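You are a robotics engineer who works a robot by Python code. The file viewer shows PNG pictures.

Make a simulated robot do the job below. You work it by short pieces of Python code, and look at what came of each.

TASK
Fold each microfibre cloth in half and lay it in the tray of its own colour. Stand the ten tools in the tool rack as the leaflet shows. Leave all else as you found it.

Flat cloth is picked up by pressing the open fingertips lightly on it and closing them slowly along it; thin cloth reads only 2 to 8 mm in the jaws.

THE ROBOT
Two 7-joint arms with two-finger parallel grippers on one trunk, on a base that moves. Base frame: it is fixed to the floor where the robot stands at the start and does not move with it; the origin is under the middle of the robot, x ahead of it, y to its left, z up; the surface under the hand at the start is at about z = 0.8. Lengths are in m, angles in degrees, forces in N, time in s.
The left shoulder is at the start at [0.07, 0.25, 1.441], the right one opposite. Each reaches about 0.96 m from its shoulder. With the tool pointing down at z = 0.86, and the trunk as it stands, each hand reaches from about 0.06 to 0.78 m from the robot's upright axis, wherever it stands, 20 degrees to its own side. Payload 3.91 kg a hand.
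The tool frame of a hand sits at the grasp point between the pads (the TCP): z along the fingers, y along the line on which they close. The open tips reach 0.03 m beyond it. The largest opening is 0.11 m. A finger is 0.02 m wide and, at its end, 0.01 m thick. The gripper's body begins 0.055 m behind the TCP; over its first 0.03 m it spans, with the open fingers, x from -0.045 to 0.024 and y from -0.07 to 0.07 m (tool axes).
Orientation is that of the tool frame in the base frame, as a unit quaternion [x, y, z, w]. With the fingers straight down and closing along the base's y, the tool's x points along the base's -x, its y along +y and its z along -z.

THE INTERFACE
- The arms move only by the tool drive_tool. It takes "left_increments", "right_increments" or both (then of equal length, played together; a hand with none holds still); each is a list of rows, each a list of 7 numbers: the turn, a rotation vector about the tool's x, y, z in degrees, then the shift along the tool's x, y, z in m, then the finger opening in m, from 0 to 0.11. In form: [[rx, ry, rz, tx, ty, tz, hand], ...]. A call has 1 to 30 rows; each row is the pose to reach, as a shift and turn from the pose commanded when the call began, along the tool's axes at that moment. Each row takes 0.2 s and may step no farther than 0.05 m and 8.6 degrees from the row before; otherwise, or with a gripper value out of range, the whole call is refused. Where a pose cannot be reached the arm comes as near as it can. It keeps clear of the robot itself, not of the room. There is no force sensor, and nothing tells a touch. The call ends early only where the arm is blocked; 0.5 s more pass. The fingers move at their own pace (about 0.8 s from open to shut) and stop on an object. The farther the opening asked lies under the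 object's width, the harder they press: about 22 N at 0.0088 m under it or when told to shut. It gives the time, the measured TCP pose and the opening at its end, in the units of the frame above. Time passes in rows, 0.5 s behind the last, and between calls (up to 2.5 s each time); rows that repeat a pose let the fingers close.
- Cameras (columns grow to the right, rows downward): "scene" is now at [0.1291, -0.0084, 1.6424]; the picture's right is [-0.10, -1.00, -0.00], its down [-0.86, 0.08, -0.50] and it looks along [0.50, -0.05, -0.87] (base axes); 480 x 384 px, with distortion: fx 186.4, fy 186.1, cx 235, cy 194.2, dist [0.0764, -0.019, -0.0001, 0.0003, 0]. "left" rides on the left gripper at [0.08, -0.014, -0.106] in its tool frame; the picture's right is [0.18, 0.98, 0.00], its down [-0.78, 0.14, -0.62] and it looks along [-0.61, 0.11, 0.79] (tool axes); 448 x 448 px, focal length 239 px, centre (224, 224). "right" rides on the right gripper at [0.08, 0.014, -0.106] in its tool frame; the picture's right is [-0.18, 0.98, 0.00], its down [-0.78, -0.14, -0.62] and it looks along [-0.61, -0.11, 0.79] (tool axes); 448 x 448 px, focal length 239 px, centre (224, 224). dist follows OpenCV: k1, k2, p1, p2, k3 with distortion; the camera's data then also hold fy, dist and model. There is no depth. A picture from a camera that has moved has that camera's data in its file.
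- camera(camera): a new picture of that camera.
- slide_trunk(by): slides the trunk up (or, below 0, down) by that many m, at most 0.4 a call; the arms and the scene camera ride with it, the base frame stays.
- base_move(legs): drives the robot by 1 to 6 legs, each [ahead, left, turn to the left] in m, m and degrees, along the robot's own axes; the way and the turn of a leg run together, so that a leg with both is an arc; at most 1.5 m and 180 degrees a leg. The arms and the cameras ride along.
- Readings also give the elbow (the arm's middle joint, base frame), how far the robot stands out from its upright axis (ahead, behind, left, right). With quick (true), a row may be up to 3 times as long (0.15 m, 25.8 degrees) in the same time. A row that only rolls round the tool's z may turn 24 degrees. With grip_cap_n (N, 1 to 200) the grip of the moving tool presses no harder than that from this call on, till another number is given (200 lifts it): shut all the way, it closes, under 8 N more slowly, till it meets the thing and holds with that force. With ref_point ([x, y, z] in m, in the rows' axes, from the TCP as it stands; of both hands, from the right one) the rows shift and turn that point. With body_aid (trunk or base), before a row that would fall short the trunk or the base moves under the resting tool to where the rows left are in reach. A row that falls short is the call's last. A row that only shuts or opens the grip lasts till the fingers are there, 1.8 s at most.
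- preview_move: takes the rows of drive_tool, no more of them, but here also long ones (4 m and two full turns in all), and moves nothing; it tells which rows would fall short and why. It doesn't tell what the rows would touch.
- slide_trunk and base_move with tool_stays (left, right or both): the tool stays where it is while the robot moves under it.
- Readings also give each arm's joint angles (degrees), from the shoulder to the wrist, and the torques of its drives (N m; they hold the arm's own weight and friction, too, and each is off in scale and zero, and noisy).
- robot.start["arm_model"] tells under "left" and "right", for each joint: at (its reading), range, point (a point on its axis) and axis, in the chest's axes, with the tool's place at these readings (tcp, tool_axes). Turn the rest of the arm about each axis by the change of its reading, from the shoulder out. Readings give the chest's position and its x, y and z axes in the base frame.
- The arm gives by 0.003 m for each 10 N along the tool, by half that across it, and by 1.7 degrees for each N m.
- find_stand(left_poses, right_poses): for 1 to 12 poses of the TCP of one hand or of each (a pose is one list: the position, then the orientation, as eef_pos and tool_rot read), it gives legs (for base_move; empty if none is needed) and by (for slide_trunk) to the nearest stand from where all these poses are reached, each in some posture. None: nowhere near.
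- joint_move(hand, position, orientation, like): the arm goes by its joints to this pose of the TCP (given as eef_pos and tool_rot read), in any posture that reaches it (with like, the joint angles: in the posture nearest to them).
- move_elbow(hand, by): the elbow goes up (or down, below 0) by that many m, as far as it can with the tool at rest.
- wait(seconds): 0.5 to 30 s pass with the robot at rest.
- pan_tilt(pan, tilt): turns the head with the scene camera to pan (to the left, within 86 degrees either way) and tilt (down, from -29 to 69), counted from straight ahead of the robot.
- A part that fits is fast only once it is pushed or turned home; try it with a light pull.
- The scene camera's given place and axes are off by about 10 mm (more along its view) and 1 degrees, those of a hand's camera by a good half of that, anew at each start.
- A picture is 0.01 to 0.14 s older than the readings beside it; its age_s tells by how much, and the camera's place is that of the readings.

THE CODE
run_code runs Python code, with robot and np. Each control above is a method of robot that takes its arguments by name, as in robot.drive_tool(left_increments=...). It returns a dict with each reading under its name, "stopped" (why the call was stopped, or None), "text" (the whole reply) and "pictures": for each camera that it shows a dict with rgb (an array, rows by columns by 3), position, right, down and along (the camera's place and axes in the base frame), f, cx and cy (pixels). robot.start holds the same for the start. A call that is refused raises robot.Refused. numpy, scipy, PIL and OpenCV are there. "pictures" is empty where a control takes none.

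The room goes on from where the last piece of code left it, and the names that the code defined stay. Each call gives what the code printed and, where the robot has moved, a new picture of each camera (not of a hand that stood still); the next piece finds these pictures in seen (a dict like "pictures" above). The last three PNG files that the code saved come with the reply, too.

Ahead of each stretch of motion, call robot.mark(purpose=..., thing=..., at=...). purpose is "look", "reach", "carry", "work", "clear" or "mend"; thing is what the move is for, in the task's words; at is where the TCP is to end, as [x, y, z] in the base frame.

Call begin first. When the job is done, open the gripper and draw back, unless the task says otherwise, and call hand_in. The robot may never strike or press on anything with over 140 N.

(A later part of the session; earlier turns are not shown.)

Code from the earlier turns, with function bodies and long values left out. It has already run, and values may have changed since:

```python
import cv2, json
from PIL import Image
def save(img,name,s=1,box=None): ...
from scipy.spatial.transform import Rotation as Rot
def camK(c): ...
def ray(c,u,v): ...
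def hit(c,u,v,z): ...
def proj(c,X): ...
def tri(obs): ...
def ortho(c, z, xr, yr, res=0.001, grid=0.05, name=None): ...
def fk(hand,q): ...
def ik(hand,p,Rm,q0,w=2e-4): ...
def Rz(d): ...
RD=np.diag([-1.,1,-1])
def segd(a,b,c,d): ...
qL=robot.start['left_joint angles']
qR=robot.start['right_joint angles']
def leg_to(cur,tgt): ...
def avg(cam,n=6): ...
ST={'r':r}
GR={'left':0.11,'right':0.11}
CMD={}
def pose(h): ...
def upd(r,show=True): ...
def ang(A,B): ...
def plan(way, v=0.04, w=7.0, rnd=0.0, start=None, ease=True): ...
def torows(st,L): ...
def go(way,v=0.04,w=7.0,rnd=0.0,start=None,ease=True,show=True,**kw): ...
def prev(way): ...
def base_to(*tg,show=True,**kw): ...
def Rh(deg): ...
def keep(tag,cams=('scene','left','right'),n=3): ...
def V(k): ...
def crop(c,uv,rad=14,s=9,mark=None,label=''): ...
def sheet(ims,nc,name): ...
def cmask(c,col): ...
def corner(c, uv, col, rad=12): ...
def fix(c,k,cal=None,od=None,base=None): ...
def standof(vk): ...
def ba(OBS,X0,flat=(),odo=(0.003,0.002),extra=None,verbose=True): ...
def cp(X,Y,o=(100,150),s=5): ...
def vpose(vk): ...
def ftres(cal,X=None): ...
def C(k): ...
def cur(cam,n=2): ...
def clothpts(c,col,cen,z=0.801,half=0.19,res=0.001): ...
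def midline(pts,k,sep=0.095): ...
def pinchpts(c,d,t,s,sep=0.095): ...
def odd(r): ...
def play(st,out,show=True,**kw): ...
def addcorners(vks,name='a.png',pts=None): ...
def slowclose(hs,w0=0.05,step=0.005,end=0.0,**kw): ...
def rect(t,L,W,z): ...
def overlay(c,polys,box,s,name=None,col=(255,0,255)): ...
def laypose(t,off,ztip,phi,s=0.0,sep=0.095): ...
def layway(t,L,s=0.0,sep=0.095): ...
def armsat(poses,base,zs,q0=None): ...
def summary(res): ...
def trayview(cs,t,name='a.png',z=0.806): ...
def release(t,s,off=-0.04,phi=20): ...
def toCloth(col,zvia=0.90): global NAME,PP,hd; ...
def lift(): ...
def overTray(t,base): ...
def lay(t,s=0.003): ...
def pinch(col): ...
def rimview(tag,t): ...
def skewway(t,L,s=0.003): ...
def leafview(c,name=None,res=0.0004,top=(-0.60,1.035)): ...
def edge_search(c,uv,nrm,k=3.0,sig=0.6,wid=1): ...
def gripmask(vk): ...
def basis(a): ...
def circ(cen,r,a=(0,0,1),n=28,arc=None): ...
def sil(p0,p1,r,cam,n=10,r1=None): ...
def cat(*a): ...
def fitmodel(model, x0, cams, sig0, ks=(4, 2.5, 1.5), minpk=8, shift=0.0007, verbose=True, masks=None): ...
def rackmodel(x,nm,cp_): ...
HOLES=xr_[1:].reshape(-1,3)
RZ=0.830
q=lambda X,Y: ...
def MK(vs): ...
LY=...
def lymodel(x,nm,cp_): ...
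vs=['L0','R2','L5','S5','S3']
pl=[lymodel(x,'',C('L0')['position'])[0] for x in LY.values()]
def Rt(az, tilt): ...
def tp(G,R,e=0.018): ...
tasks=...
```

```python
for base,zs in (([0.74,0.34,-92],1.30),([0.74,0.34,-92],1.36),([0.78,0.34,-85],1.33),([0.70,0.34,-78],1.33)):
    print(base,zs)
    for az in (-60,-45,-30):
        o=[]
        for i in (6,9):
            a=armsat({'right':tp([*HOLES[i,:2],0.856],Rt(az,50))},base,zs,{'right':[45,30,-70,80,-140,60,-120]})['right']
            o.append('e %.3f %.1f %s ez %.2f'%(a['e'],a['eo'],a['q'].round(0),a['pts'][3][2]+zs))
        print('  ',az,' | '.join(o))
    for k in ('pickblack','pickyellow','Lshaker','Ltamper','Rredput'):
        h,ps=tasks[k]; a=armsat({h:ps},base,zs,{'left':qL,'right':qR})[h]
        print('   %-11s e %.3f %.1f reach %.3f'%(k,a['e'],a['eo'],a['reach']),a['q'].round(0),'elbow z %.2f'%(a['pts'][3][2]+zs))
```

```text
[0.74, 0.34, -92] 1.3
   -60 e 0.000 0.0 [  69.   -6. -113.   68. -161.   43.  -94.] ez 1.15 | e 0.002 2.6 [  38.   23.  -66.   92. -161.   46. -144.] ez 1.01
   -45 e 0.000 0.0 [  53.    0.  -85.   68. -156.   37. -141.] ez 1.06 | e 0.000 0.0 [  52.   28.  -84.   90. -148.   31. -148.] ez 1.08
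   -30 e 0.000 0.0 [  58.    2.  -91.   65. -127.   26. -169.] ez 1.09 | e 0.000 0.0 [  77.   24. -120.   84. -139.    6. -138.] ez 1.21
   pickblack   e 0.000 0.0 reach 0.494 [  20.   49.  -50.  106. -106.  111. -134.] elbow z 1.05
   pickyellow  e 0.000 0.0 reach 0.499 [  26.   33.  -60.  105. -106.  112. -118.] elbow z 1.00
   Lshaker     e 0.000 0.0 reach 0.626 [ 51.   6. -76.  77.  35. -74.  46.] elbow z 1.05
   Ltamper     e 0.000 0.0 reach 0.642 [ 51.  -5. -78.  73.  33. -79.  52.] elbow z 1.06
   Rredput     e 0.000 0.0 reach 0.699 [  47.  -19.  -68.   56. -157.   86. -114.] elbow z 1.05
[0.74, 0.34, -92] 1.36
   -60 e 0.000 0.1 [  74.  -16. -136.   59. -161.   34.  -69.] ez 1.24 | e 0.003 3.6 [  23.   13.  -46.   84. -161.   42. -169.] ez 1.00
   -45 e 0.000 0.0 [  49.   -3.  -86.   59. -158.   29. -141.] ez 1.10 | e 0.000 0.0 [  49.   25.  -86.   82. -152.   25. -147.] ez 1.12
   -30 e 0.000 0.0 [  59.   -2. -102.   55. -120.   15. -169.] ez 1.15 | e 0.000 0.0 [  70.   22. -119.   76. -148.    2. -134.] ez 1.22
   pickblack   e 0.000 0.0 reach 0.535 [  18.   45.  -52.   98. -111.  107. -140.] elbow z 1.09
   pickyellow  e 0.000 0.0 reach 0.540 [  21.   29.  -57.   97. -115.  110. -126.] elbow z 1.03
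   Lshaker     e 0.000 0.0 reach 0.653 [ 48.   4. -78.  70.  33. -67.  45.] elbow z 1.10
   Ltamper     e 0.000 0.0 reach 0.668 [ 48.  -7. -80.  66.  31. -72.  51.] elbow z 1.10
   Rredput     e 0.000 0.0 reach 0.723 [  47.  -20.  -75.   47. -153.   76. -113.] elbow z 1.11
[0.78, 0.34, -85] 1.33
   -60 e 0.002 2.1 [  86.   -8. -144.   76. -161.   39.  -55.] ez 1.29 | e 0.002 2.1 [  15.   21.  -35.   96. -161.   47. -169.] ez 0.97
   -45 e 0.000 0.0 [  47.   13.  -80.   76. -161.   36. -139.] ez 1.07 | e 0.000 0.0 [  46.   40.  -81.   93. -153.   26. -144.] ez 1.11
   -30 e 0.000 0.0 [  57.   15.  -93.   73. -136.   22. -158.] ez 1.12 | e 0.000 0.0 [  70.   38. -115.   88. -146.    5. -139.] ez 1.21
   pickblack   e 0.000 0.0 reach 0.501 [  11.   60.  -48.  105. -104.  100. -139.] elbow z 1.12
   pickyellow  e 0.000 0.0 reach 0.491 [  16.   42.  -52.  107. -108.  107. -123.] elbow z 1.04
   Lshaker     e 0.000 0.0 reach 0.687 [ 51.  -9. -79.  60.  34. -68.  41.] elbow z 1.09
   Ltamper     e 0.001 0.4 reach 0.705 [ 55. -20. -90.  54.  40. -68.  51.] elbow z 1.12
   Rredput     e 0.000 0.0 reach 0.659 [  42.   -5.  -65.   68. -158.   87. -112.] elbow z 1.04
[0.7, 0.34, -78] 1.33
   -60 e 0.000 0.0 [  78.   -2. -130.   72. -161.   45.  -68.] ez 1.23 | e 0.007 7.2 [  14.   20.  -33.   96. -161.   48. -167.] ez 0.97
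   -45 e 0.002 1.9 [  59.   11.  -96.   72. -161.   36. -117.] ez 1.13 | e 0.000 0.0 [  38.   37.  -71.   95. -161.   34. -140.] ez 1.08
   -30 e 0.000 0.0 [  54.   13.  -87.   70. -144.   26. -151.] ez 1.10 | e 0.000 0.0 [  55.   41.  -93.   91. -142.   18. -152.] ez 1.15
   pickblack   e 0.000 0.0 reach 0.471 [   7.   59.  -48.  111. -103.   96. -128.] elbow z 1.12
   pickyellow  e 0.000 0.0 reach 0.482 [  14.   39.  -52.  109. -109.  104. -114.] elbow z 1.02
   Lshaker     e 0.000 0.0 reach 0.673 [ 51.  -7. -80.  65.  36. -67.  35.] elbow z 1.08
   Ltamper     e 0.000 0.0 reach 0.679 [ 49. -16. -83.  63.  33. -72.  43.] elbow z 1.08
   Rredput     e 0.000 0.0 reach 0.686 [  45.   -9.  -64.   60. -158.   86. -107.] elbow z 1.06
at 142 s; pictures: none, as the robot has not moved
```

```python
B1=[0.78,0.34,-86.0]
def ridealong(p,R,frm,to):
    Q=Rz(to[2]-frm[2]); return Q@(np.array(p,float)-[frm[0],frm[1],0])+[to[0],to[1],0],Q@R
b0=ST['r']['robot x, y, heading']
pl_,Rl_=ridealong([0.665,-0.40,1.055],Rt(-97,40),B1,b0)
pr_,Rr_=ridealong([0.47,0.0,1.02],Rt(-90,0),B1,b0)
print(pl_,pr_)
pL,RL=pose('left');pR,RR=pose('right')
w={'left':[(pL+[0.06,0.0,0.07],Rt(-85,10),0.11),(pl_,Rl_,0.11)],'right':[(np.array([1.36,-0.36,0.99]),Rt(-80,0),0.04),(pr_,Rr_,0.04)]}
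tx=prev(w)
if 'every row' in tx:
    robot.mark(purpose="clear",thing="red microfibre cloth",at=list(map(float,pr_)))
    r=go(w,rnd=2)
    robot.mark(purpose="look",thing="leaflet",at=[0.665,-0.40,1.055])
    r=base_to([1.085,0.34,-73.5],B1)
    keep(20,n=4)
    leafview(C('L20'),'a.png',res=0.0003)
```

```text
[ 1.6014 -0.4025  1.055 ] [ 1.2551 -0.123   1.02  ]
right hand would fall short: row 2 (row 2: joint 4 at its end (1 is at the shoulder); short by 0.006 m and 0.0 degrees; the last pose is in reach with the trunk moved by 0.05 m; with body_aid the robot looks for a place from which the rows are in reach)
at 142 s; pictures: scene
```

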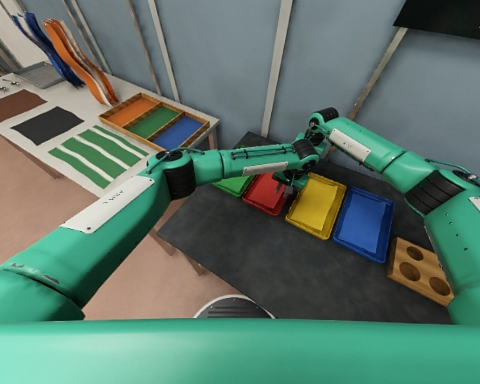

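```python
pr_,Rr_=ridealong([0.48,-0.04,1.0],Rt(-90,0),B1,b0)
w={'left':[(pL+[0.06,0.0,0.07],Rt(-85,10),0.11),(pl_,Rl_,0.11)],'right':[(np.array([1.36,-0.36,0.99]),Rt(-80,0),0.04),(pr_,Rr_,0.04)]}
tx=prev(w)
if 'every row' in tx:
    robot.mark(purpose="clear",thing="red microfibre cloth",at=list(map(float,pr_)))
    r=go(w,rnd=2)
    robot.mark(purpose="look",thing="leaflet",at=[0.665,-0.40,1.055])
    r=base_to([1.085,0.34,-73.5],B1)
    keep(20,n=4)
    leafview(C('L20'),'a.png',res=0.0003)
```

```text
every row is in reach
left [ 1.6002 -0.4034  1.0522] z [ 0.193 -0.613 -0.766] y [ 0.951  0.308 -0.007] open 0.1099 q [77.6, -4.1, -86.8, 65.7, 41.1, -68.8, 66.1] elb [1.7889, 0.0118, 1.2172]
right [ 1.2822 -0.1533  1.0003] z [-0.001  0.003 -1.   ] y [0.907 0.421 0.001] open 0.0403 q [52.9, 76.6, -72.2, 138.5, -109.4, 84.1, -114.2] elb [0.9187, -0.1346, 1.238]
t 145.7 base [1.3916, 0.3164, -60.9] chest z 1.2989 stopped None {"left joints allow a turn about the tool's z of": [250.0, -130.0], "right joints allow a turn about the tool's z of": [290.0, -50.0]}
left [ 0.6681 -0.4     1.0538] z [-0.085 -0.637 -0.766] y [ 0.992 -0.124 -0.007] open 0.1099 q [77.6, -4.0, -86.8, 65.9, 41.1, -68.9, 66.1] elb [1.0196, -0.1047, 1.2152]
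right [ 0.4841 -0.0403  0.9998] z [ 0.001  0.004 -1.   ] y [ 1.    -0.     0.001] open 0.0403 q [52.9, 76.5, -72.2, 138.5, -109.4, 84.1, -114.2] elb [0.16, 0.1338, 1.2358]
t 150.1 base [0.7836, 0.341, -85.8] chest z 1.2982 stopped None {}
at 150 s; pictures: scene, right, left, a.png
```

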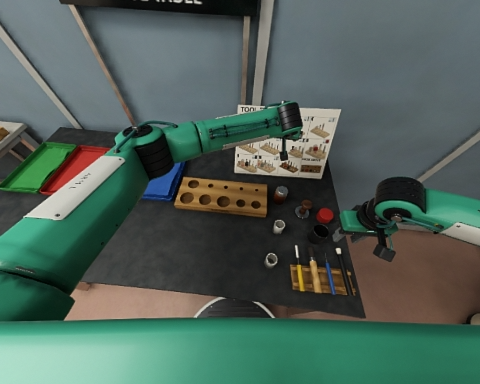

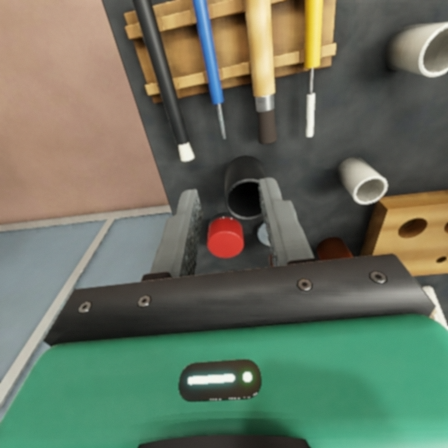

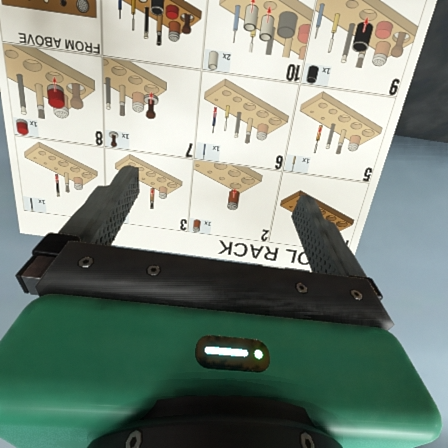

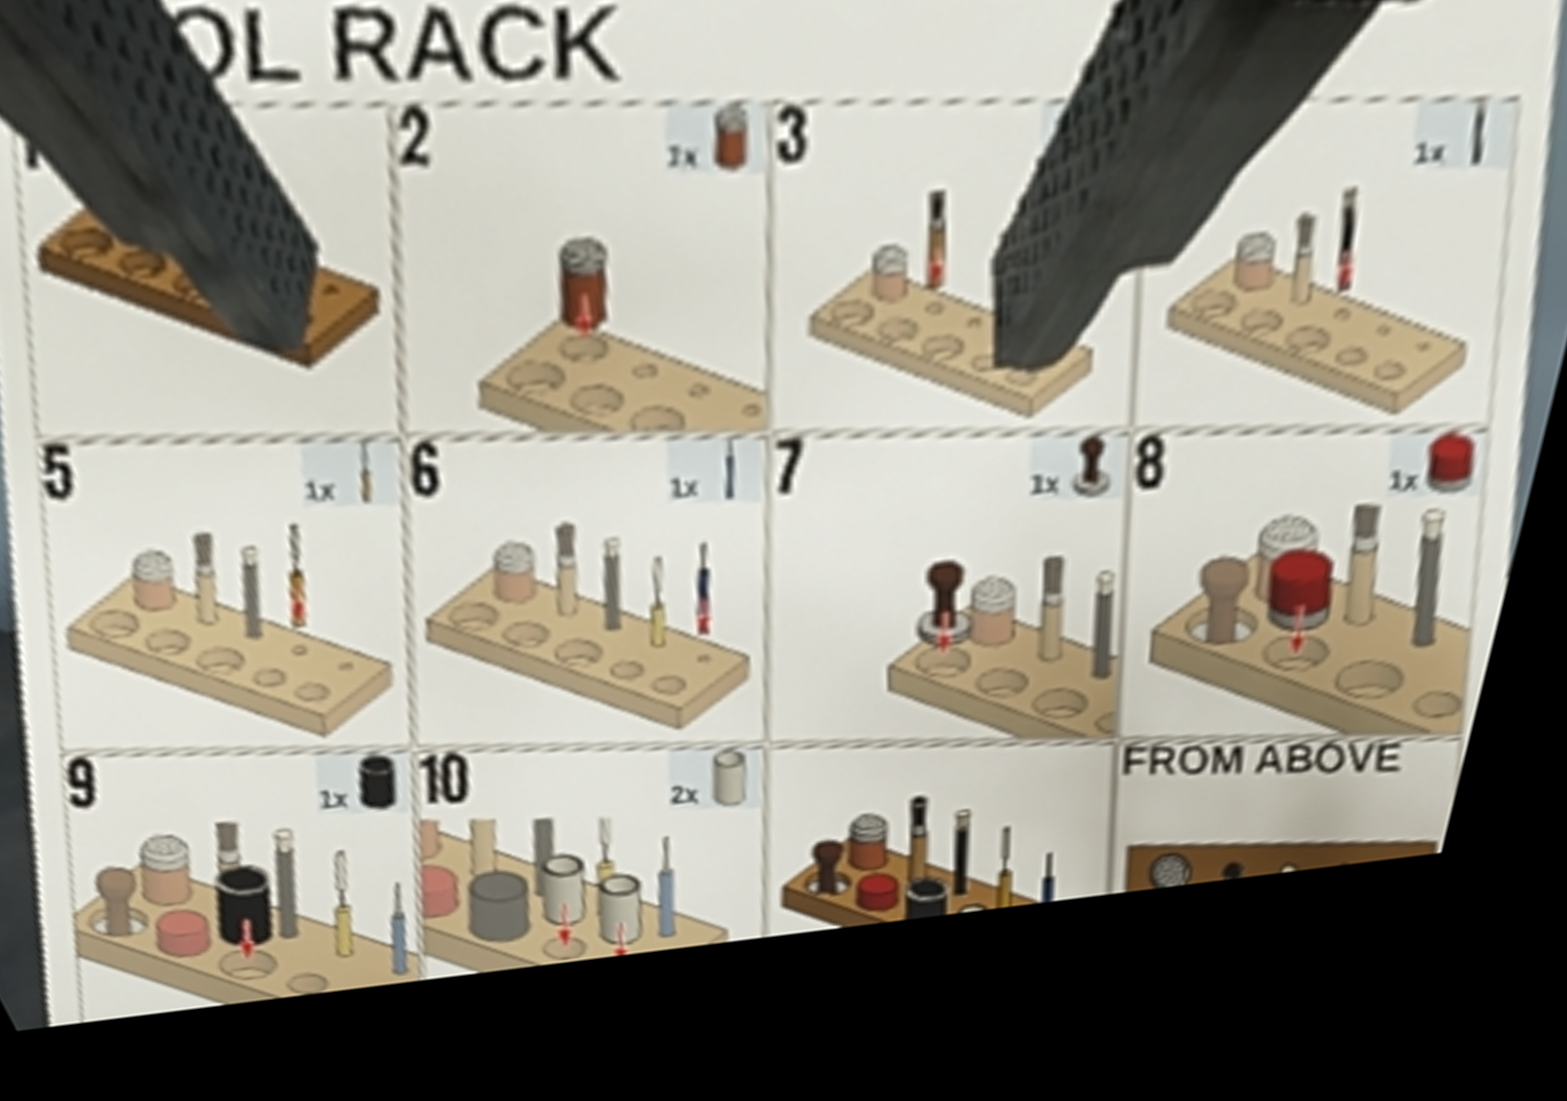

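```python
def neararc(cen,r,cp_,n=20,frac=0.4):
    P_,T=circ(cen,r,n=n); e=(cp_-np.array(cen))*[1,1,0]; k=np.argsort(-(P_-cen)@e)[:int(n*frac)]; return P_[k],T[k]
def farc(cen,r,cp_,n=20,frac=0.4):
    P_,T=circ(cen,r,n=n); e=(cp_-np.array(cen))*[1,1,0]; k=np.argsort((P_-cen)@e)[:int(n*frac)]; return P_[k],T[k]
def cylmodel(x,nm,cp_):
    return cat(sil([x[0],x[1],0.808],[x[0],x[1],x[3]-0.005],x[2],cp_,8),farc([x[0],x[1],x[3]],x[2],cp_,24,0.45),neararc([x[0],x[1],0.8],x[2],cp_,16,0.3))
def shmodel(x,nm,cp_):
    return cat(sil([x[0],x[1],0.808],[x[0],x[1],0.855],x[2],cp_,10),circ([x[0],x[1],x[3]],x[4],n=16),neararc([x[0],x[1],0.8],x[2],cp_,16,0.3))
def tampmodel(x,nm,cp_):
    return cat(circ([x[0],x[1],x[3]],x[2],n=28),sil([x[0],x[1],0.82],[x[0],x[1],0.84],x[4],cp_,5),farc([x[0],x[1],x[5]],x[6],cp_,16,0.5))
SD={}
spec={'tube1':(cylmodel,[0.6415,-0.127,0.018,0.856],['R3','R5','R20','L0']),'tube2':(cylmodel,[0.6756,0.0037,0.018,0.856],['R2','R5','L5','R20']),
 'cup':(cylmodel,[0.494,-0.1094,0.027,0.871],['R0','R3','L0','R20']),'red':(cylmodel,[0.4556,-0.191,0.0255,0.85],['R0','R3','R5','R20']),
 'shaker':(shmodel,[0.628,-0.2704,0.023,0.885,0.016],['R0','R3','R5','S20','S5']),'tamper':(tampmodel,[0.535,-0.2154,0.0285,0.808,0.009,0.872,0.019],['R0','R3','R5'])}
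ims=[]
for k,(m,x0,vs) in spec.items():
    SD[k]=fitmodel(m,x0,{v:C(v) for v in vs},0.005,ks=(3,2,1.5),shift=0.0004,masks=MK(vs),minpk=5); print(k,SD[k])
    for v in vs[:3]:
        c=C(v); u=proj(c,[SD[k][0],SD[k][1],0.835]).round().astype(int); u=np.clip(u,45,403)
        ims.append(overlay(c,[m(SD[k],v,c['position'])[0]],(u[0]-45,u[1]-45,u[0]+45,u[1]+45),3))
sheet(ims,6,'a.png')
```

```text
{'R3': (30, 0.36, [0.1, 0.5, 0.0]), 'R5': (30, 0.3, [-1.2, -0.6, 0.3]), 'R20': (30, 0.26, [-0.1, -1.0, 0.1]), 'L0': (16, 0.3, [0.7, 1.9, -0.0])}
tube1 [ 0.6422 -0.1283  0.0186  0.8584]
{'R2': (25, 0.25, [0.7, 0.0, 0.0]), 'R5': (30, 0.35, [-0.6, -0.1, 0.2]), 'L5': (30, 0.21, [0.1, 0.0, -0.1]), 'R20': (18, 0.46, [-0.1, 0.1, -0.1])}
tube2 [0.6762 0.0028 0.0184 0.8573]
{'R0': (16, 0.55, [0.2, -0.2, 0.0]), 'R3': (11, 0.28, [-0.0, 0.0, -0.0]), 'L0': (10, 0.89, [0.1, 0.1, -0.0]), 'R20': (19, 0.43, [-0.3, 0.0, -0.0])}
cup [ 0.496  -0.1089  0.0268  0.8674]
{'R0': (25, 0.11, [0.0, 0.1, -0.0]), 'R3': (22, 0.11, [0.2, 0.2, -0.3]), 'R5': (24, 0.11, [-0.0, -0.1, 0.1]), 'R20': (30, 0.28, [-0.1, -0.2, 0.5])}
red [ 0.4544 -0.1938  0.0267  0.8479]
{'R0': (20, 0.29, [0.0, -0.2, 0.0]), 'R3': (36, 0.48, [0.9, 0.3, -0.2]), 'R5': (35, 0.33, [-0.2, -0.1, 0.5]), 'S20': (37, 0.29, [-0.1, -0.0, 0.0]), 'S5': (37, 0.28, [0.0, 0.1, -0.0])}
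shaker [ 0.6268 -0.2727  0.0231  0.8838  0.0193]
{'R0': (43, 0.12, [-0.0, -0.1, -0.1]), 'R3': (46, 0.33, [0.3, 0.3, -0.1]), 'R5': (46, 0.32, [-0.2, -0.1, 0.9])}
tamper [ 0.5343 -0.2151  0.0294  0.8105  0.011   0.8778  0.0195]
at 150 s; pictures: a.png
```

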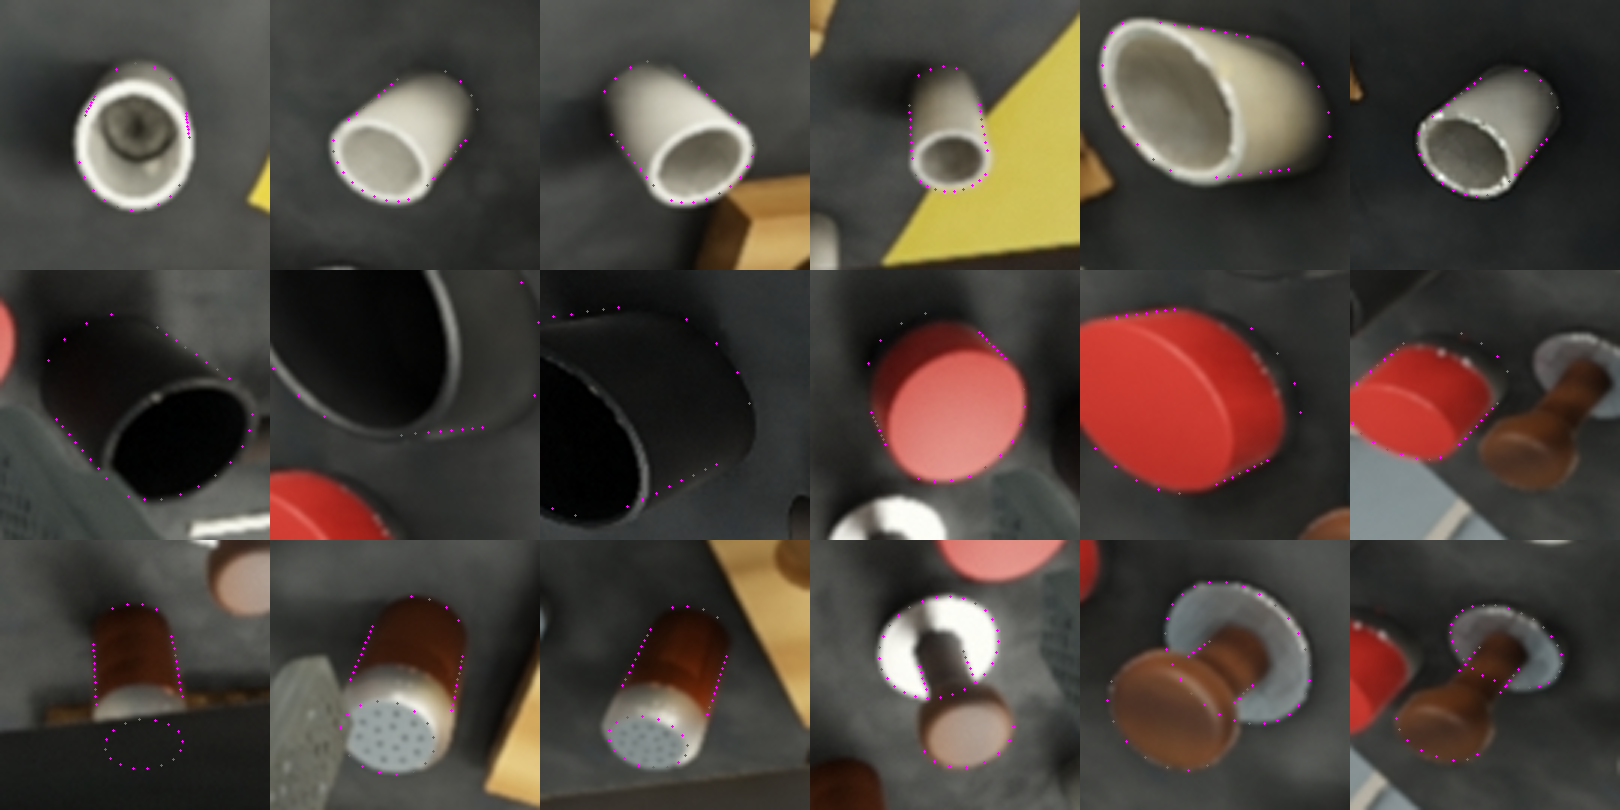

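```python
def gripto(h,g,n=2):
    r=robot.drive_tool(**{h+'_increments':[[0,0,0,0,0,0,g]]*n}); GR[h]=g; return upd(r)
def take(h,pre,G,R,e,op,name,close=0.0,back=0.07,v=0.04):
    p=np.array(G)-e*R[:,2]
    way=list(pre)+[(p+np.array([0,0,back*0.75])-R[:,2]*back*0.25,R,op),(p,R,op)]
    if 'every row' not in prev({h:way}): return None
    robot.mark(purpose="reach",thing=name,at=list(map(float,p)))
    st,out=plan({h:way},v=[v]*(len(way)-1)+[0.018],rnd=1.2)
    if close is not None: out[h]+=[(p,R,close)]
    return play(st,out)
s=SD['shaker']
r=take('left',[],[s[0],s[1],0.858],Rt(-115,20),0.01,0.072,"shaker")
keep(21)
```

```text
every row is in reach
left [ 0.6279 -0.2686  0.8662] z [-0.144 -0.312 -0.939] y [ 0.907 -0.421  0.   ] open 0.0476 q [64.1, -6.8, -93.8, 65.1, 50.6, -65.7, 51.1] elb [0.9916, -0.0712, 1.1278]
right [ 0.4839 -0.0403  0.9998] z [ 0.001  0.004 -1.   ] y [ 1.    -0.     0.001] open 0.0403 q [52.9, 76.5, -72.2, 138.5, -109.3, 84.1, -114.2] elb [0.16, 0.1338, 1.2358]
t 153.8 base [0.7838, 0.341, -85.8] chest z 1.2978 stopped None {"left joints allow a turn about the tool's z of": [230.0, -140.0]}
at 154 s; pictures: scene, left
```

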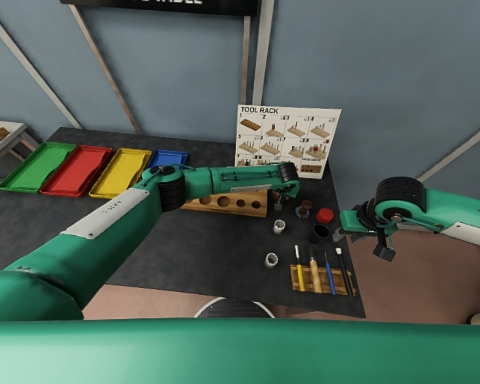

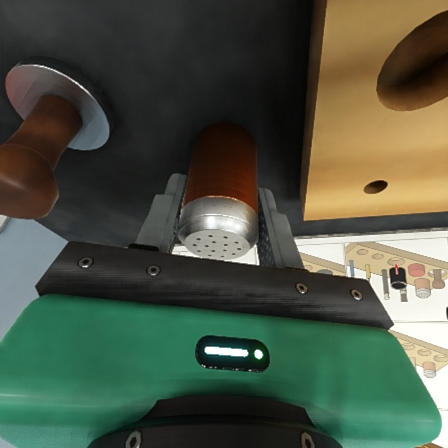

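```python
def basemodel(z0,z1,zb=0.8):
    def m(x,nm,cp_): return cat(sil([x[0],x[1],z0],[x[0],x[1],z1],x[2],cp_,10),neararc([x[0],x[1],zb],x[2]-0.0003,cp_,40,0.35))
    return m
def show(c,P_,name,pad=25,s=6):
    uv=proj(c,P_); uv=uv[(uv>-1e3).all(1)]; H,W=c['rgb'].shape[:2]
    b=(int(max(0,uv[:,0].min()-pad)),int(max(0,uv[:,1].min()-pad)),int(min(W,uv[:,0].max()+pad)),int(min(H,uv[:,1].max()+pad)))
    c2=dict(c); c2['rgb']=(255*(c['rgb']/255.)**0.7).astype(np.uint8)
    return overlay(c2,[P_],b,s,name)
c=C('L21'); m=basemodel(0.806,0.83)
x=fitmodel(m,SD['shaker'][:3],{'L21':c},np.array([0.004,0.004,0.002]),ks=(4,2,1.5),shift=1e-5,minpk=3); print(x)
show(c,m(x,'',c['position'])[0],'a.png')
p,R=pose('left'); print(R.T@(np.array([x[0],x[1],0.8])-p))
```

```text
{'L21': (33, 0.17, [-0.0, -0.0, 0.0])}
[ 0.625  -0.2757  0.024 ]
[0.0156 0.0004 0.0648]
at 154 s; pictures: a.png
```

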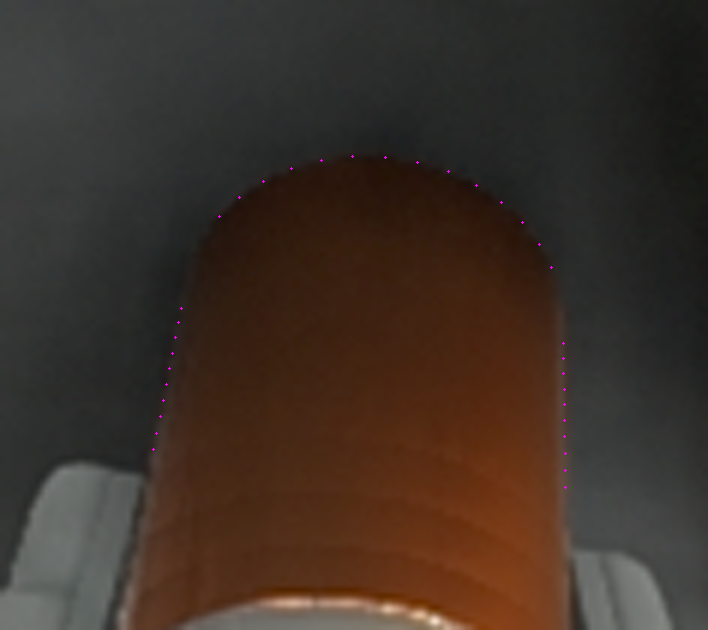

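```python
HELD={}
def hold(h,b,a=(0,0,1)):
    p,R=pose(h); HELD[h]=(R.T@(np.array(b,float)-p),R.T@np.array(a,float))
def heldpose(h,P_,az,tilt):
    # pose with the held thing upright and its foot at P_
    b,a=HELD[h]; R=Rt(az,tilt); v=R@a; ax=np.cross(v,[0,0,1]); R=Rot.from_rotvec(ax/np.linalg.norm(ax)*np.arcsin(min(1,np.linalg.norm(ax)))).as_matrix()@R
    return np.array(P_,float)-R@b,R
def foot(h):
    p,R=pose(h); return p+R@HELD[h][0],R@HELD[h][1]
hold('left',[0.6258,-0.2742,0.8])
H=HOLES[5]
p1,R1=heldpose('left',[0.632,-0.274,0.868],-115,20); p2,R2=heldpose('left',[H[0],H[1],0.868],-100,20); p3,R3=heldpose('left',[H[0],H[1],0.835],-100,20)
w={'left':[(p1,R1,None),(p2,R2,None),(p3,R3,None)]}
robot.mark(purpose="carry",thing="shaker",at=list(map(float,p3-[0,0,0.03])))
if 'every row' in prev(w): r=go(w,v=[0.02,0.04,0.012],rnd=1.2)
keep(22,('left',)); print(foot('left'))
```

```text
every row is in reach
left [ 1.0192 -0.3075  0.9022] z [-0.055 -0.334 -0.941] y [ 0.985 -0.175  0.005] open 0.0476 q [66.3, 38.9, -88.1, 90.6, 56.7, -62.7, 44.4] elb [1.2889, 0.0093, 1.17]
right [ 0.4845 -0.0403  0.9999] z [ 0.     0.003 -1.   ] y [1. 0. 0.] open 0.0403 q [52.8, 76.7, -72.2, 138.5, -109.3, 83.9, -114.5] elb [0.1577, 0.1345, 1.2364]
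t 157.9 base [0.7838, 0.341, -85.8] chest z 1.2982 stopped None {"left joints allow a turn about the tool's z of": [230.0, -190.0]}
(array([ 1.019 , -0.3131,  0.836 ]), array([-0.0055, -0.0048,  1.    ]))
at 158 s; pictures: scene, left
```

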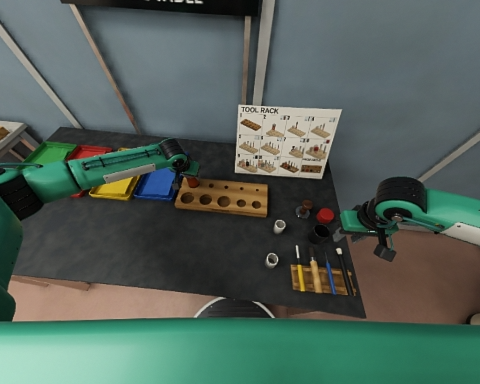

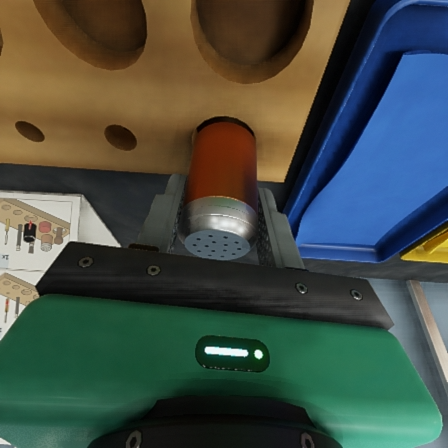

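```python
c=C('L22')
def holem(r,frac=0.33):
    def m(x,nm,cp_): return neararc([x[0],x[1],RZ],r,cp_,60,frac)
    return m
xh=fitmodel(holem(0.0247),HOLES[5,:2],{'L':c},0.004,ks=(3,2,1.5),shift=1e-5); print('hole',xh)
for i in (0,1,6,7):
    m=lambda x,nm,cp_:circ([x[0],x[1],RZ],x[2],n=40)
    x=fitmodel(m,HOLES[i],{'L':c},0.004,ks=(4,2,1.5),shift=1e-5); print(i,x,x-HOLES[i])
f,a=foot('left')
def footm(x,nm,cp_): return cat(sil([x[0],x[1],f[2]+0.006],[x[0],x[1],f[2]+0.03],x[2],cp_,10),neararc([x[0],x[1],f[2]],x[2]-0.0003,cp_,40,0.35))
xf=fitmodel(footm,[f[0],f[1],0.0235],{'L':c},np.array([0.004,0.004,0.002]),ks=(3,2,1.5),shift=1e-5,minpk=3); print('foot',xf,f)
show(c,np.vstack([holem(0.0247)(xh,'',c['position'])[0],footm(xf,'',c['position'])[0]]),'a.png',15,12)
```

```text
{'L': (19, 0.1, [-0.0, -0.0, 0.0])}
hole [ 1.0167 -0.3149]
{'L': (23, 0.18, [-0.0, -0.0, 0.0])}
0 [ 1.0296 -0.2377  0.0303] [-0.0004 -0.0012  0.0006]
{'L': (21, 0.14, [-0.0, -0.0, 0.0])}
1 [ 0.9484 -0.2348  0.0278] [-0.0019 -0.0012  0.0009]
{'L': (40, 0.06, [-0.0, -0.0, 0.0])}
6 [ 0.9355 -0.3123  0.012 ] [-0.0021 -0.0022  0.0008]
{'L': (40, 0.05, [-0.0, -0.0, 0.0])}
7 [ 0.8645 -0.3097  0.0095] [-0.003  -0.0028  0.0009]
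{'L': (33, 0.15, [-0.0, -0.0, 0.0])}
foot [ 1.0177 -0.3139  0.0237] [ 1.019  -0.3131  0.836 ]
at 158 s; pictures: a.png
```

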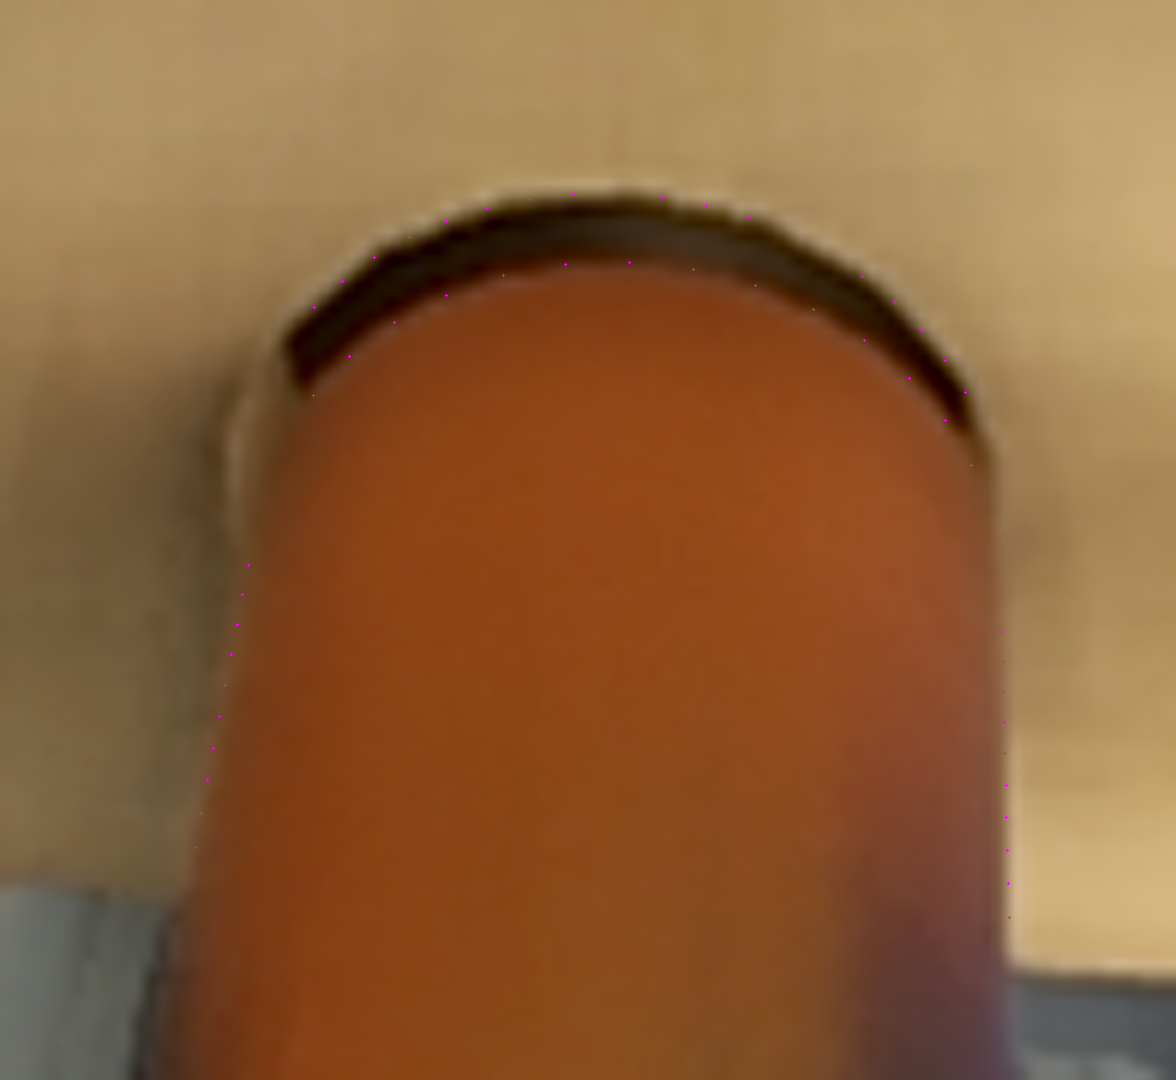

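```python
ims=[]
for v,i,rr in (('L11',5,0.025),('L11',0,0.030),('R5',1,0.0275),('R5',2,0.029),('R3',4,0.0195),('L3',0,0.03),('L3',2,0.029),('L22',1,0.0278)):
    c=C(v); xt=fitmodel(lambda x,nm,cp_:circ([x[0],x[1],RZ],x[2],n=40),HOLES[i],{v:c},0.004,ks=(3,2,1.5),shift=1e-5,verbose=False)
    pl=[farc([xt[0],xt[1],z],xt[2],c['position'],30,0.3)[0] for z in (0.82,0.81,0.80)]
    u=np.clip(proj(c,[xt[0],xt[1],0.825]).round().astype(int),50,398); c2=dict(c); c2['rgb']=(255*(c['rgb']/255.)**0.6).astype(np.uint8)
    ims.append(overlay(c2,pl,(u[0]-50,u[1]-50,u[0]+50,u[1]+50),4,col=(0,255,255))); print(v,i,xt)
sheet(ims,4,'a.png')
```

```text
L11 5 [ 1.0179 -0.3142  0.0248]
L11 0 [ 1.0308 -0.2377  0.0299]
R5 1 [ 0.9486 -0.2342  0.0267]
R5 2 [ 0.8686 -0.2308  0.0282]
R3 4 [ 0.7307 -0.223   0.019 ]
L3 0 [ 1.0304 -0.2345  0.0295]
L3 2 [ 0.871  -0.229   0.0287]
L22 1 [ 0.9484 -0.2348  0.0278]
at 158 s; pictures: a.png
```

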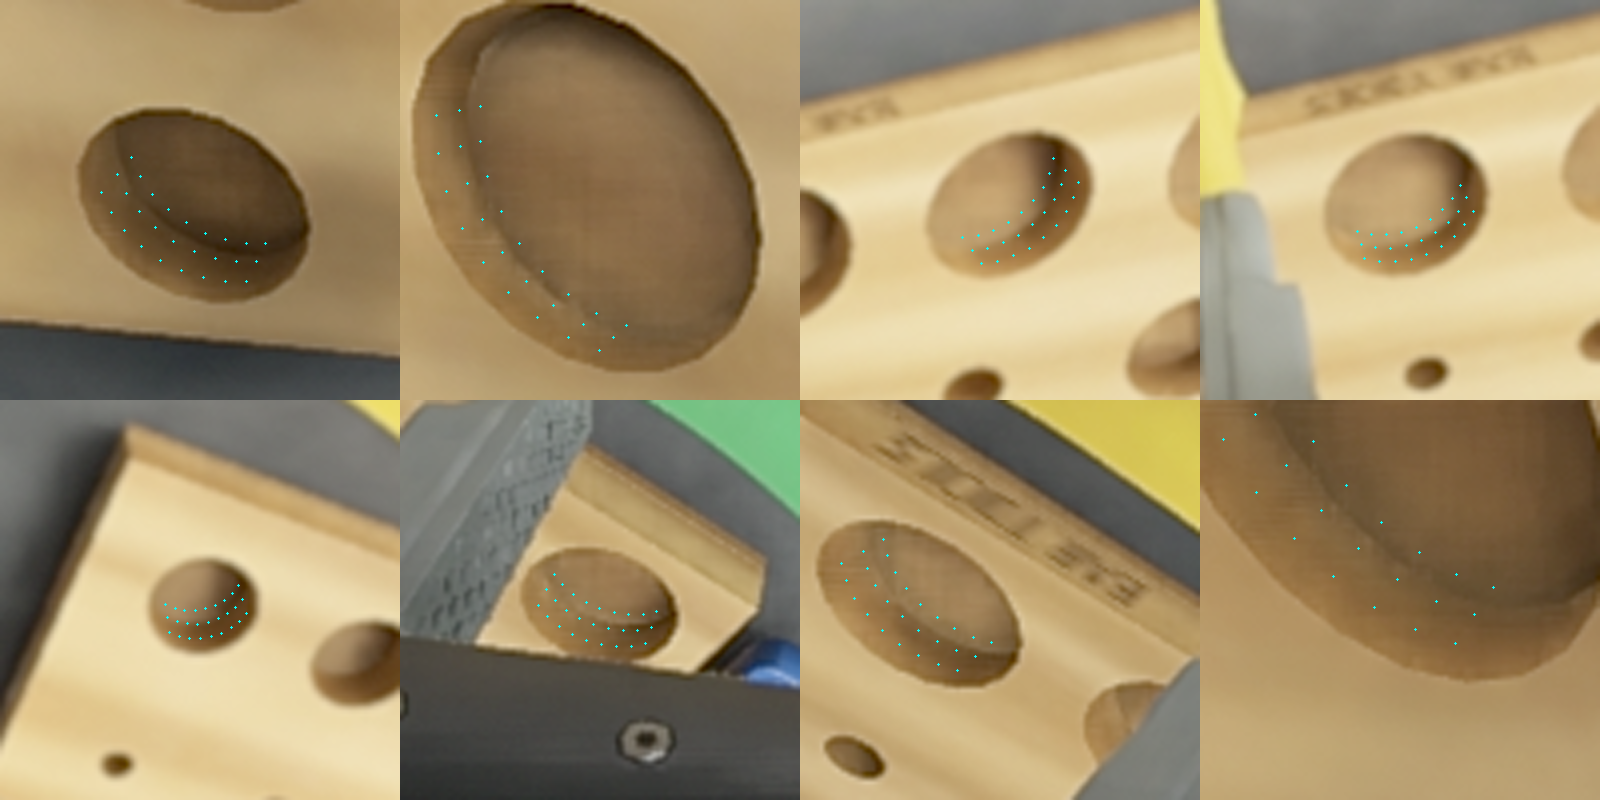

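```python
def insert(h,dxy,name,z1=0.824,zend=0.8035):
    p,R=pose(h); f,a=foot(h); o=p-f; xy=f[:2]+np.array(dxy)
    ax=np.cross(a,[0,0,1]); R2=Rot.from_rotvec(ax).as_matrix()@R; o=-R2@HELD[h][0]
    robot.mark(purpose="carry",thing=name,at=list(map(float,np.r_[xy,0.805]+o)))
    t0=np.array(ST['r'][h+'_joint torques'])
    r=go({h:[(np.r_[xy,min(f[2],0.8335)]+o,R2,None),(np.r_[xy,z1]+o,R2,None)]},v=[0.0015,0.004],show=False)
    f1,_=foot(h); print('stage 1',f1,'aim',xy,'dtorque',np.array(r[h+'_joint torques'])-t0)
    if f1[2]>z1+0.003: return False
    r=go({h:[(np.r_[xy,zend]+o,R2,None)]},v=0.006,start={h:CMD[h]},show=False)
    f1,_=foot(h); print('stage 2',f1,'dtorque',np.array(r[h+'_joint torques'])-t0,'open',r[h+'_opening'])
    return f1[2]<0.8075
ok=insert('left',[-0.0011,-0.002],"shaker"); print(ok)
```

```text
stage 1 [ 1.0162 -0.3156  0.8319] aim [ 1.0179 -0.3151] dtorque [-7.86 -0.26 -6.73 -2.41  0.57 -0.21  0.  ]
False
at 159 s; pictures: scene, left
```

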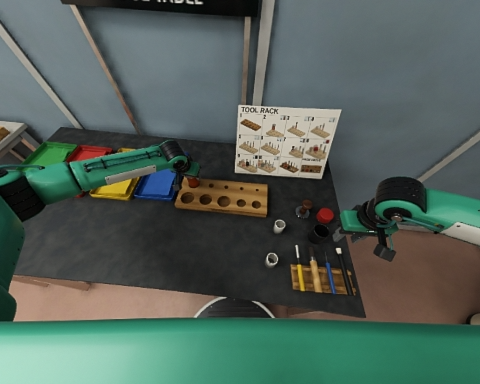

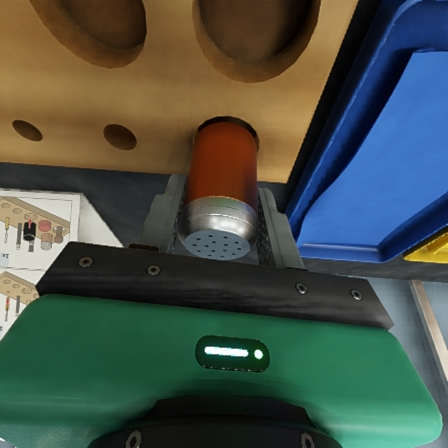

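```python
keep(23,('left',)); c=C('L23'); f,a=foot('left'); print(f,a)
xh=fitmodel(lambda x,nm,cp_:neararc([x[0],x[1],RZ],x[2],cp_,60,0.42),[*HOLES[5,:2],0.025],{'L':c},0.004,ks=(3,2,1.5),shift=1e-5); print('hole',xh)
for i in (0,1,6,7):
    m=lambda x,nm,cp_:circ([x[0],x[1],RZ],x[2],n=40)
    x=fitmodel(m,HOLES[i],{'L':c},0.004,ks=(4,2,1.5),shift=1e-5,verbose=False); print(i,x,x-HOLES[i])
xf=fitmodel(footm,[f[0],f[1],0.0235],{'L':c},np.array([0.004,0.004,0.002]),ks=(3,2,1.5),shift=1e-5,minpk=3); print('foot',xf,f)
show(c,np.vstack([holem(xh[2])(xh,'',c['position'])[0],footm(xf,'',c['position'])[0]]),'a.png',15,12)
```

```text
[ 1.0162 -0.3156  0.8319] [0.0031 0.0131 0.9999]
{'L': (25, 0.07, [-0.0, -0.0, 0.0])}
hole [ 1.0167 -0.3145  0.0249]
0 [ 1.0298 -0.2373  0.0303] [-0.0002 -0.0008  0.0006]
1 [ 0.9488 -0.2341  0.0278] [-0.0016 -0.0005  0.0009]
6 [ 0.9357 -0.3114  0.012 ] [-0.0018 -0.0013  0.0008]
7 [ 0.865  -0.3087  0.0095] [-0.0024 -0.0018  0.0008]
{'L': (34, 0.13, [-0.0, -0.0, 0.0])}
foot [ 1.0161 -0.3164  0.0237] [ 1.0162 -0.3156  0.8319]
at 159 s; pictures: a.png
```

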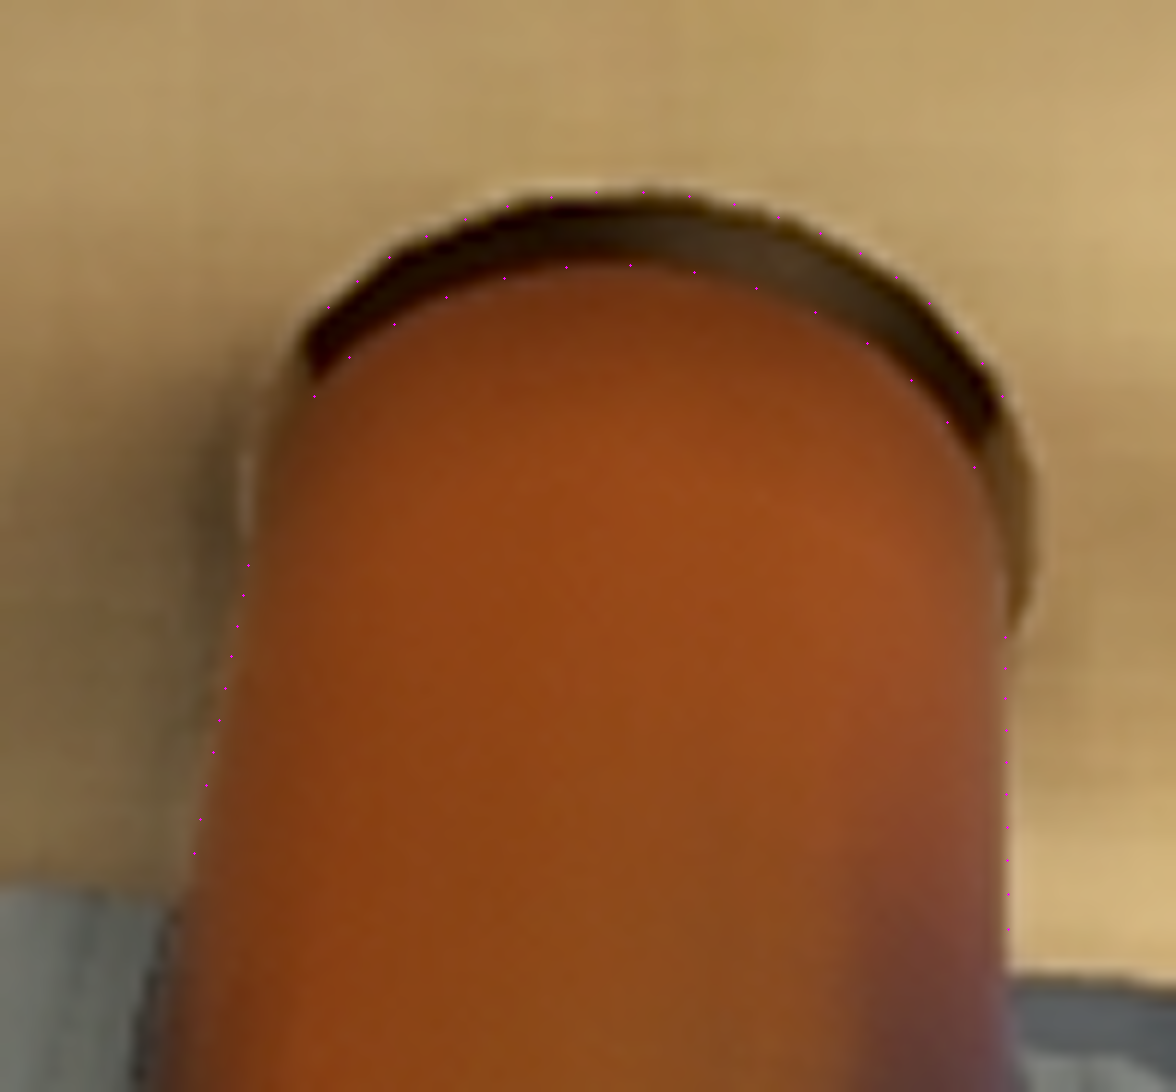

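```python
rc=robot.camera(camera='left'); print(rc['text'])
for vk in ('L20','L21','L22','L23','L19','L18','L16','L14','L12','R19','R18','R16','R14','R20'):
    p,R=vpose(vk); c=V(vk); print(vk,R.T@(c['position']-p),R.T@c['along'],R.T@c['right'])
```

```text
taken
L20 [ 0.0801 -0.0141 -0.1045] [-0.6054  0.1105  0.7882] [ 0.1787  0.9839 -0.0006]
L21 [ 0.0782 -0.0148 -0.1049] [-0.604   0.1125  0.789 ] [ 0.1789  0.9839 -0.0034]
L22 [ 0.079  -0.0156 -0.1052] [-0.6059  0.1118  0.7877] [ 0.1805  0.9836 -0.0008]
L23 [ 0.0793 -0.0149 -0.105 ] [-0.6069  0.1129  0.7867] [ 0.1789  0.9839 -0.0031]
L19 [ 0.079  -0.0144 -0.104 ] [-0.6056  0.1085  0.7883] [0.179  0.9838 0.0022]
L18 [ 0.0801 -0.0146 -0.1068] [-0.6062  0.1089  0.7879] [0.1794 0.9838 0.002 ]
L16 [ 0.0798 -0.0152 -0.1056] [-0.6058  0.1098  0.7881] [ 0.177   0.9841 -0.0011]
L14 [ 0.0809 -0.0155 -0.1043] [-0.604   0.1103  0.7893] [ 0.1794  0.9837 -0.0002]
L12 [ 0.0821 -0.0157 -0.104 ] [-0.6042  0.1111  0.789 ] [ 0.179   0.9839 -0.0015]
R19 [ 0.0806  0.0147 -0.1052] [-0.6029 -0.112   0.7899] [-0.1811  0.9835  0.0014]
R18 [ 0.0801  0.0134 -0.1047] [-0.606  -0.1075  0.7882] [-0.1766  0.9843 -0.0015]
R16 [ 0.0806  0.0127 -0.105 ] [-0.6065 -0.1085  0.7877] [-0.1785  0.984  -0.0019]
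R14 [ 0.0798  0.0156 -0.1068] [-0.6065 -0.1081  0.7877] [-0.1768  0.9842 -0.001 ]
R20 [ 0.0813  0.0147 -0.1059] [-0.6063 -0.1111  0.7874] [-0.1803  0.9836  0.    ]
at 159 s; pictures: none, as the robot has not moved
```

```python
RZ=0.8315
def rel(h,L,g=None,**kw):
    # L: shifts from the commanded pose, base axes, one per row
    p,R=CMD[h]; g=GR[h] if g is None else g
    return play({h:(p,R)},{h:[(p+np.array(d,float),R,g) for d in L]},**kw)
robot.mark(purpose="mend",thing="shaker",at=list(map(float,CMD['left'][0]+[0,0.002,-0.02])))
t0=np.array(ST['r']['left_joint torques'])
r=rel('left',[[0,0,0.004],[0,0.0007,0.0065],[0.0003,0.0018,0.0065],[0.0003,0.003,0.0062],[0.0003,0.003,0.005],[0.0003,0.0025,0.002],[0.0003,0.0022,0]],show=False)
print(foot('left'),np.array(r['left_joint torques'])-t0)
if foot('left')[0][2]<0.827:
    r=rel('left',[[0,0,-z] for z in (0.005,0.011,0.016,0.019,0.02)],show=False); print(foot('left'),np.array(r['left_joint torques'])-t0)
```

```text
(array([ 1.0168, -0.3155,  0.8246]), array([0.0028, 0.0043, 1.    ])) [ 7.04  0.32  6.63  2.25 -0.6   0.2   0.02]
(array([ 1.0175, -0.313 ,  0.8087]), array([-0.002 ,  0.0033,  1.    ])) [ 1.11  0.09  1.9   2.14 -0.1   0.28  0.11]
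at 162 s; pictures: scene, left
```

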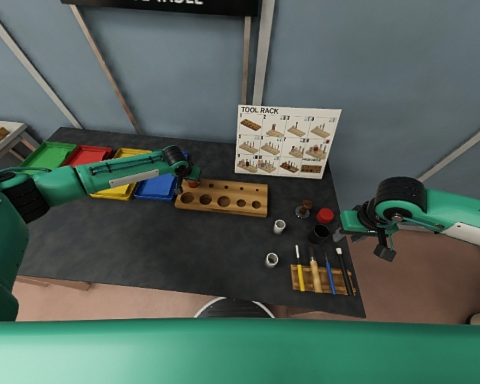

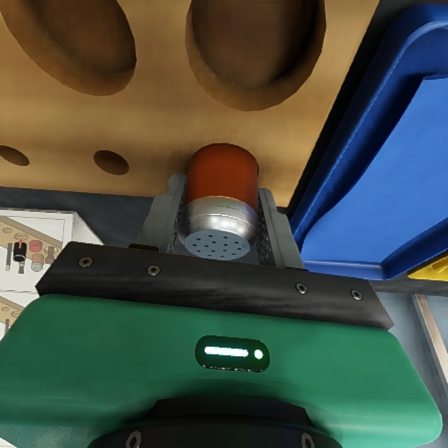

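```python
keep(24,('left',),n=6)
def holedepth(c,i,name=None):
    xt=fitmodel(lambda x,nm,cp_:circ([x[0],x[1],RZ],x[2],n=40),HOLES[i],{'L':c},0.004,ks=(4,2,1.5),shift=1e-5,verbose=False)
    m=lambda x,nm,cp_:farc([xt[0],xt[1],x[0]],xt[2],cp_,60,0.3)
    z=fitmodel(m,[0.8065],{'L':c},0.01,ks=(3,2,1.5),shift=1e-5,minpk=1.0,verbose=False)
    if name: show(c,m(z,'',c['position'])[0],name,25,8)
    return xt,z
for v,i in (('L24',0),('L24',1),('L22',0),('L22',1),('L11',5),('L11',0)): print(v,i,holedepth(C(v),i,'a.png' if (v,i)==('L24',0) else None))
for v in ('L21','L22','L23','L24'): print(v,C(v)['position'],vpose(v)[0])
d=np.abs(V('L24')['rgb'].astype(int)-V('L21')['rgb']).astype(np.uint8)
Image.fromarray(np.hstack([cv2.resize(V(k)['rgb'][130:270,160:280],None,fx=5,fy=5,interpolation=cv2.INTER_CUBIC) for k in ('L22','L24')])).save('b.png')
```

```text
L24 0 (array([ 1.0302, -0.2368,  0.0296]), array([0.8081]))
L24 1 (array([ 0.951 , -0.2336,  0.0271]), array([0.8081]))
L22 0 (array([ 1.0296, -0.2373,  0.03  ]), array([0.8078]))
L22 1 (array([ 0.9492, -0.2344,  0.0276]), array([0.8076]))
L11 5 (array([ 1.0185, -0.3134,  0.0246]), array([0.8083]))
L11 0 (array([ 1.0312, -0.2374,  0.0297]), array([0.8085]))
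L21 [ 0.6641 -0.1583  0.9462] [ 0.6279 -0.2686  0.8662]
L22 [ 1.025  -0.191   0.9829] [ 1.0192 -0.3075  0.9022]
L23 [ 1.0243 -0.1908  0.9762] [ 1.017  -0.3088  0.898 ]
L24 [ 1.0249 -0.19    0.9529] [ 1.018  -0.3068  0.8749]
at 162 s; pictures: a.png, b.png
```

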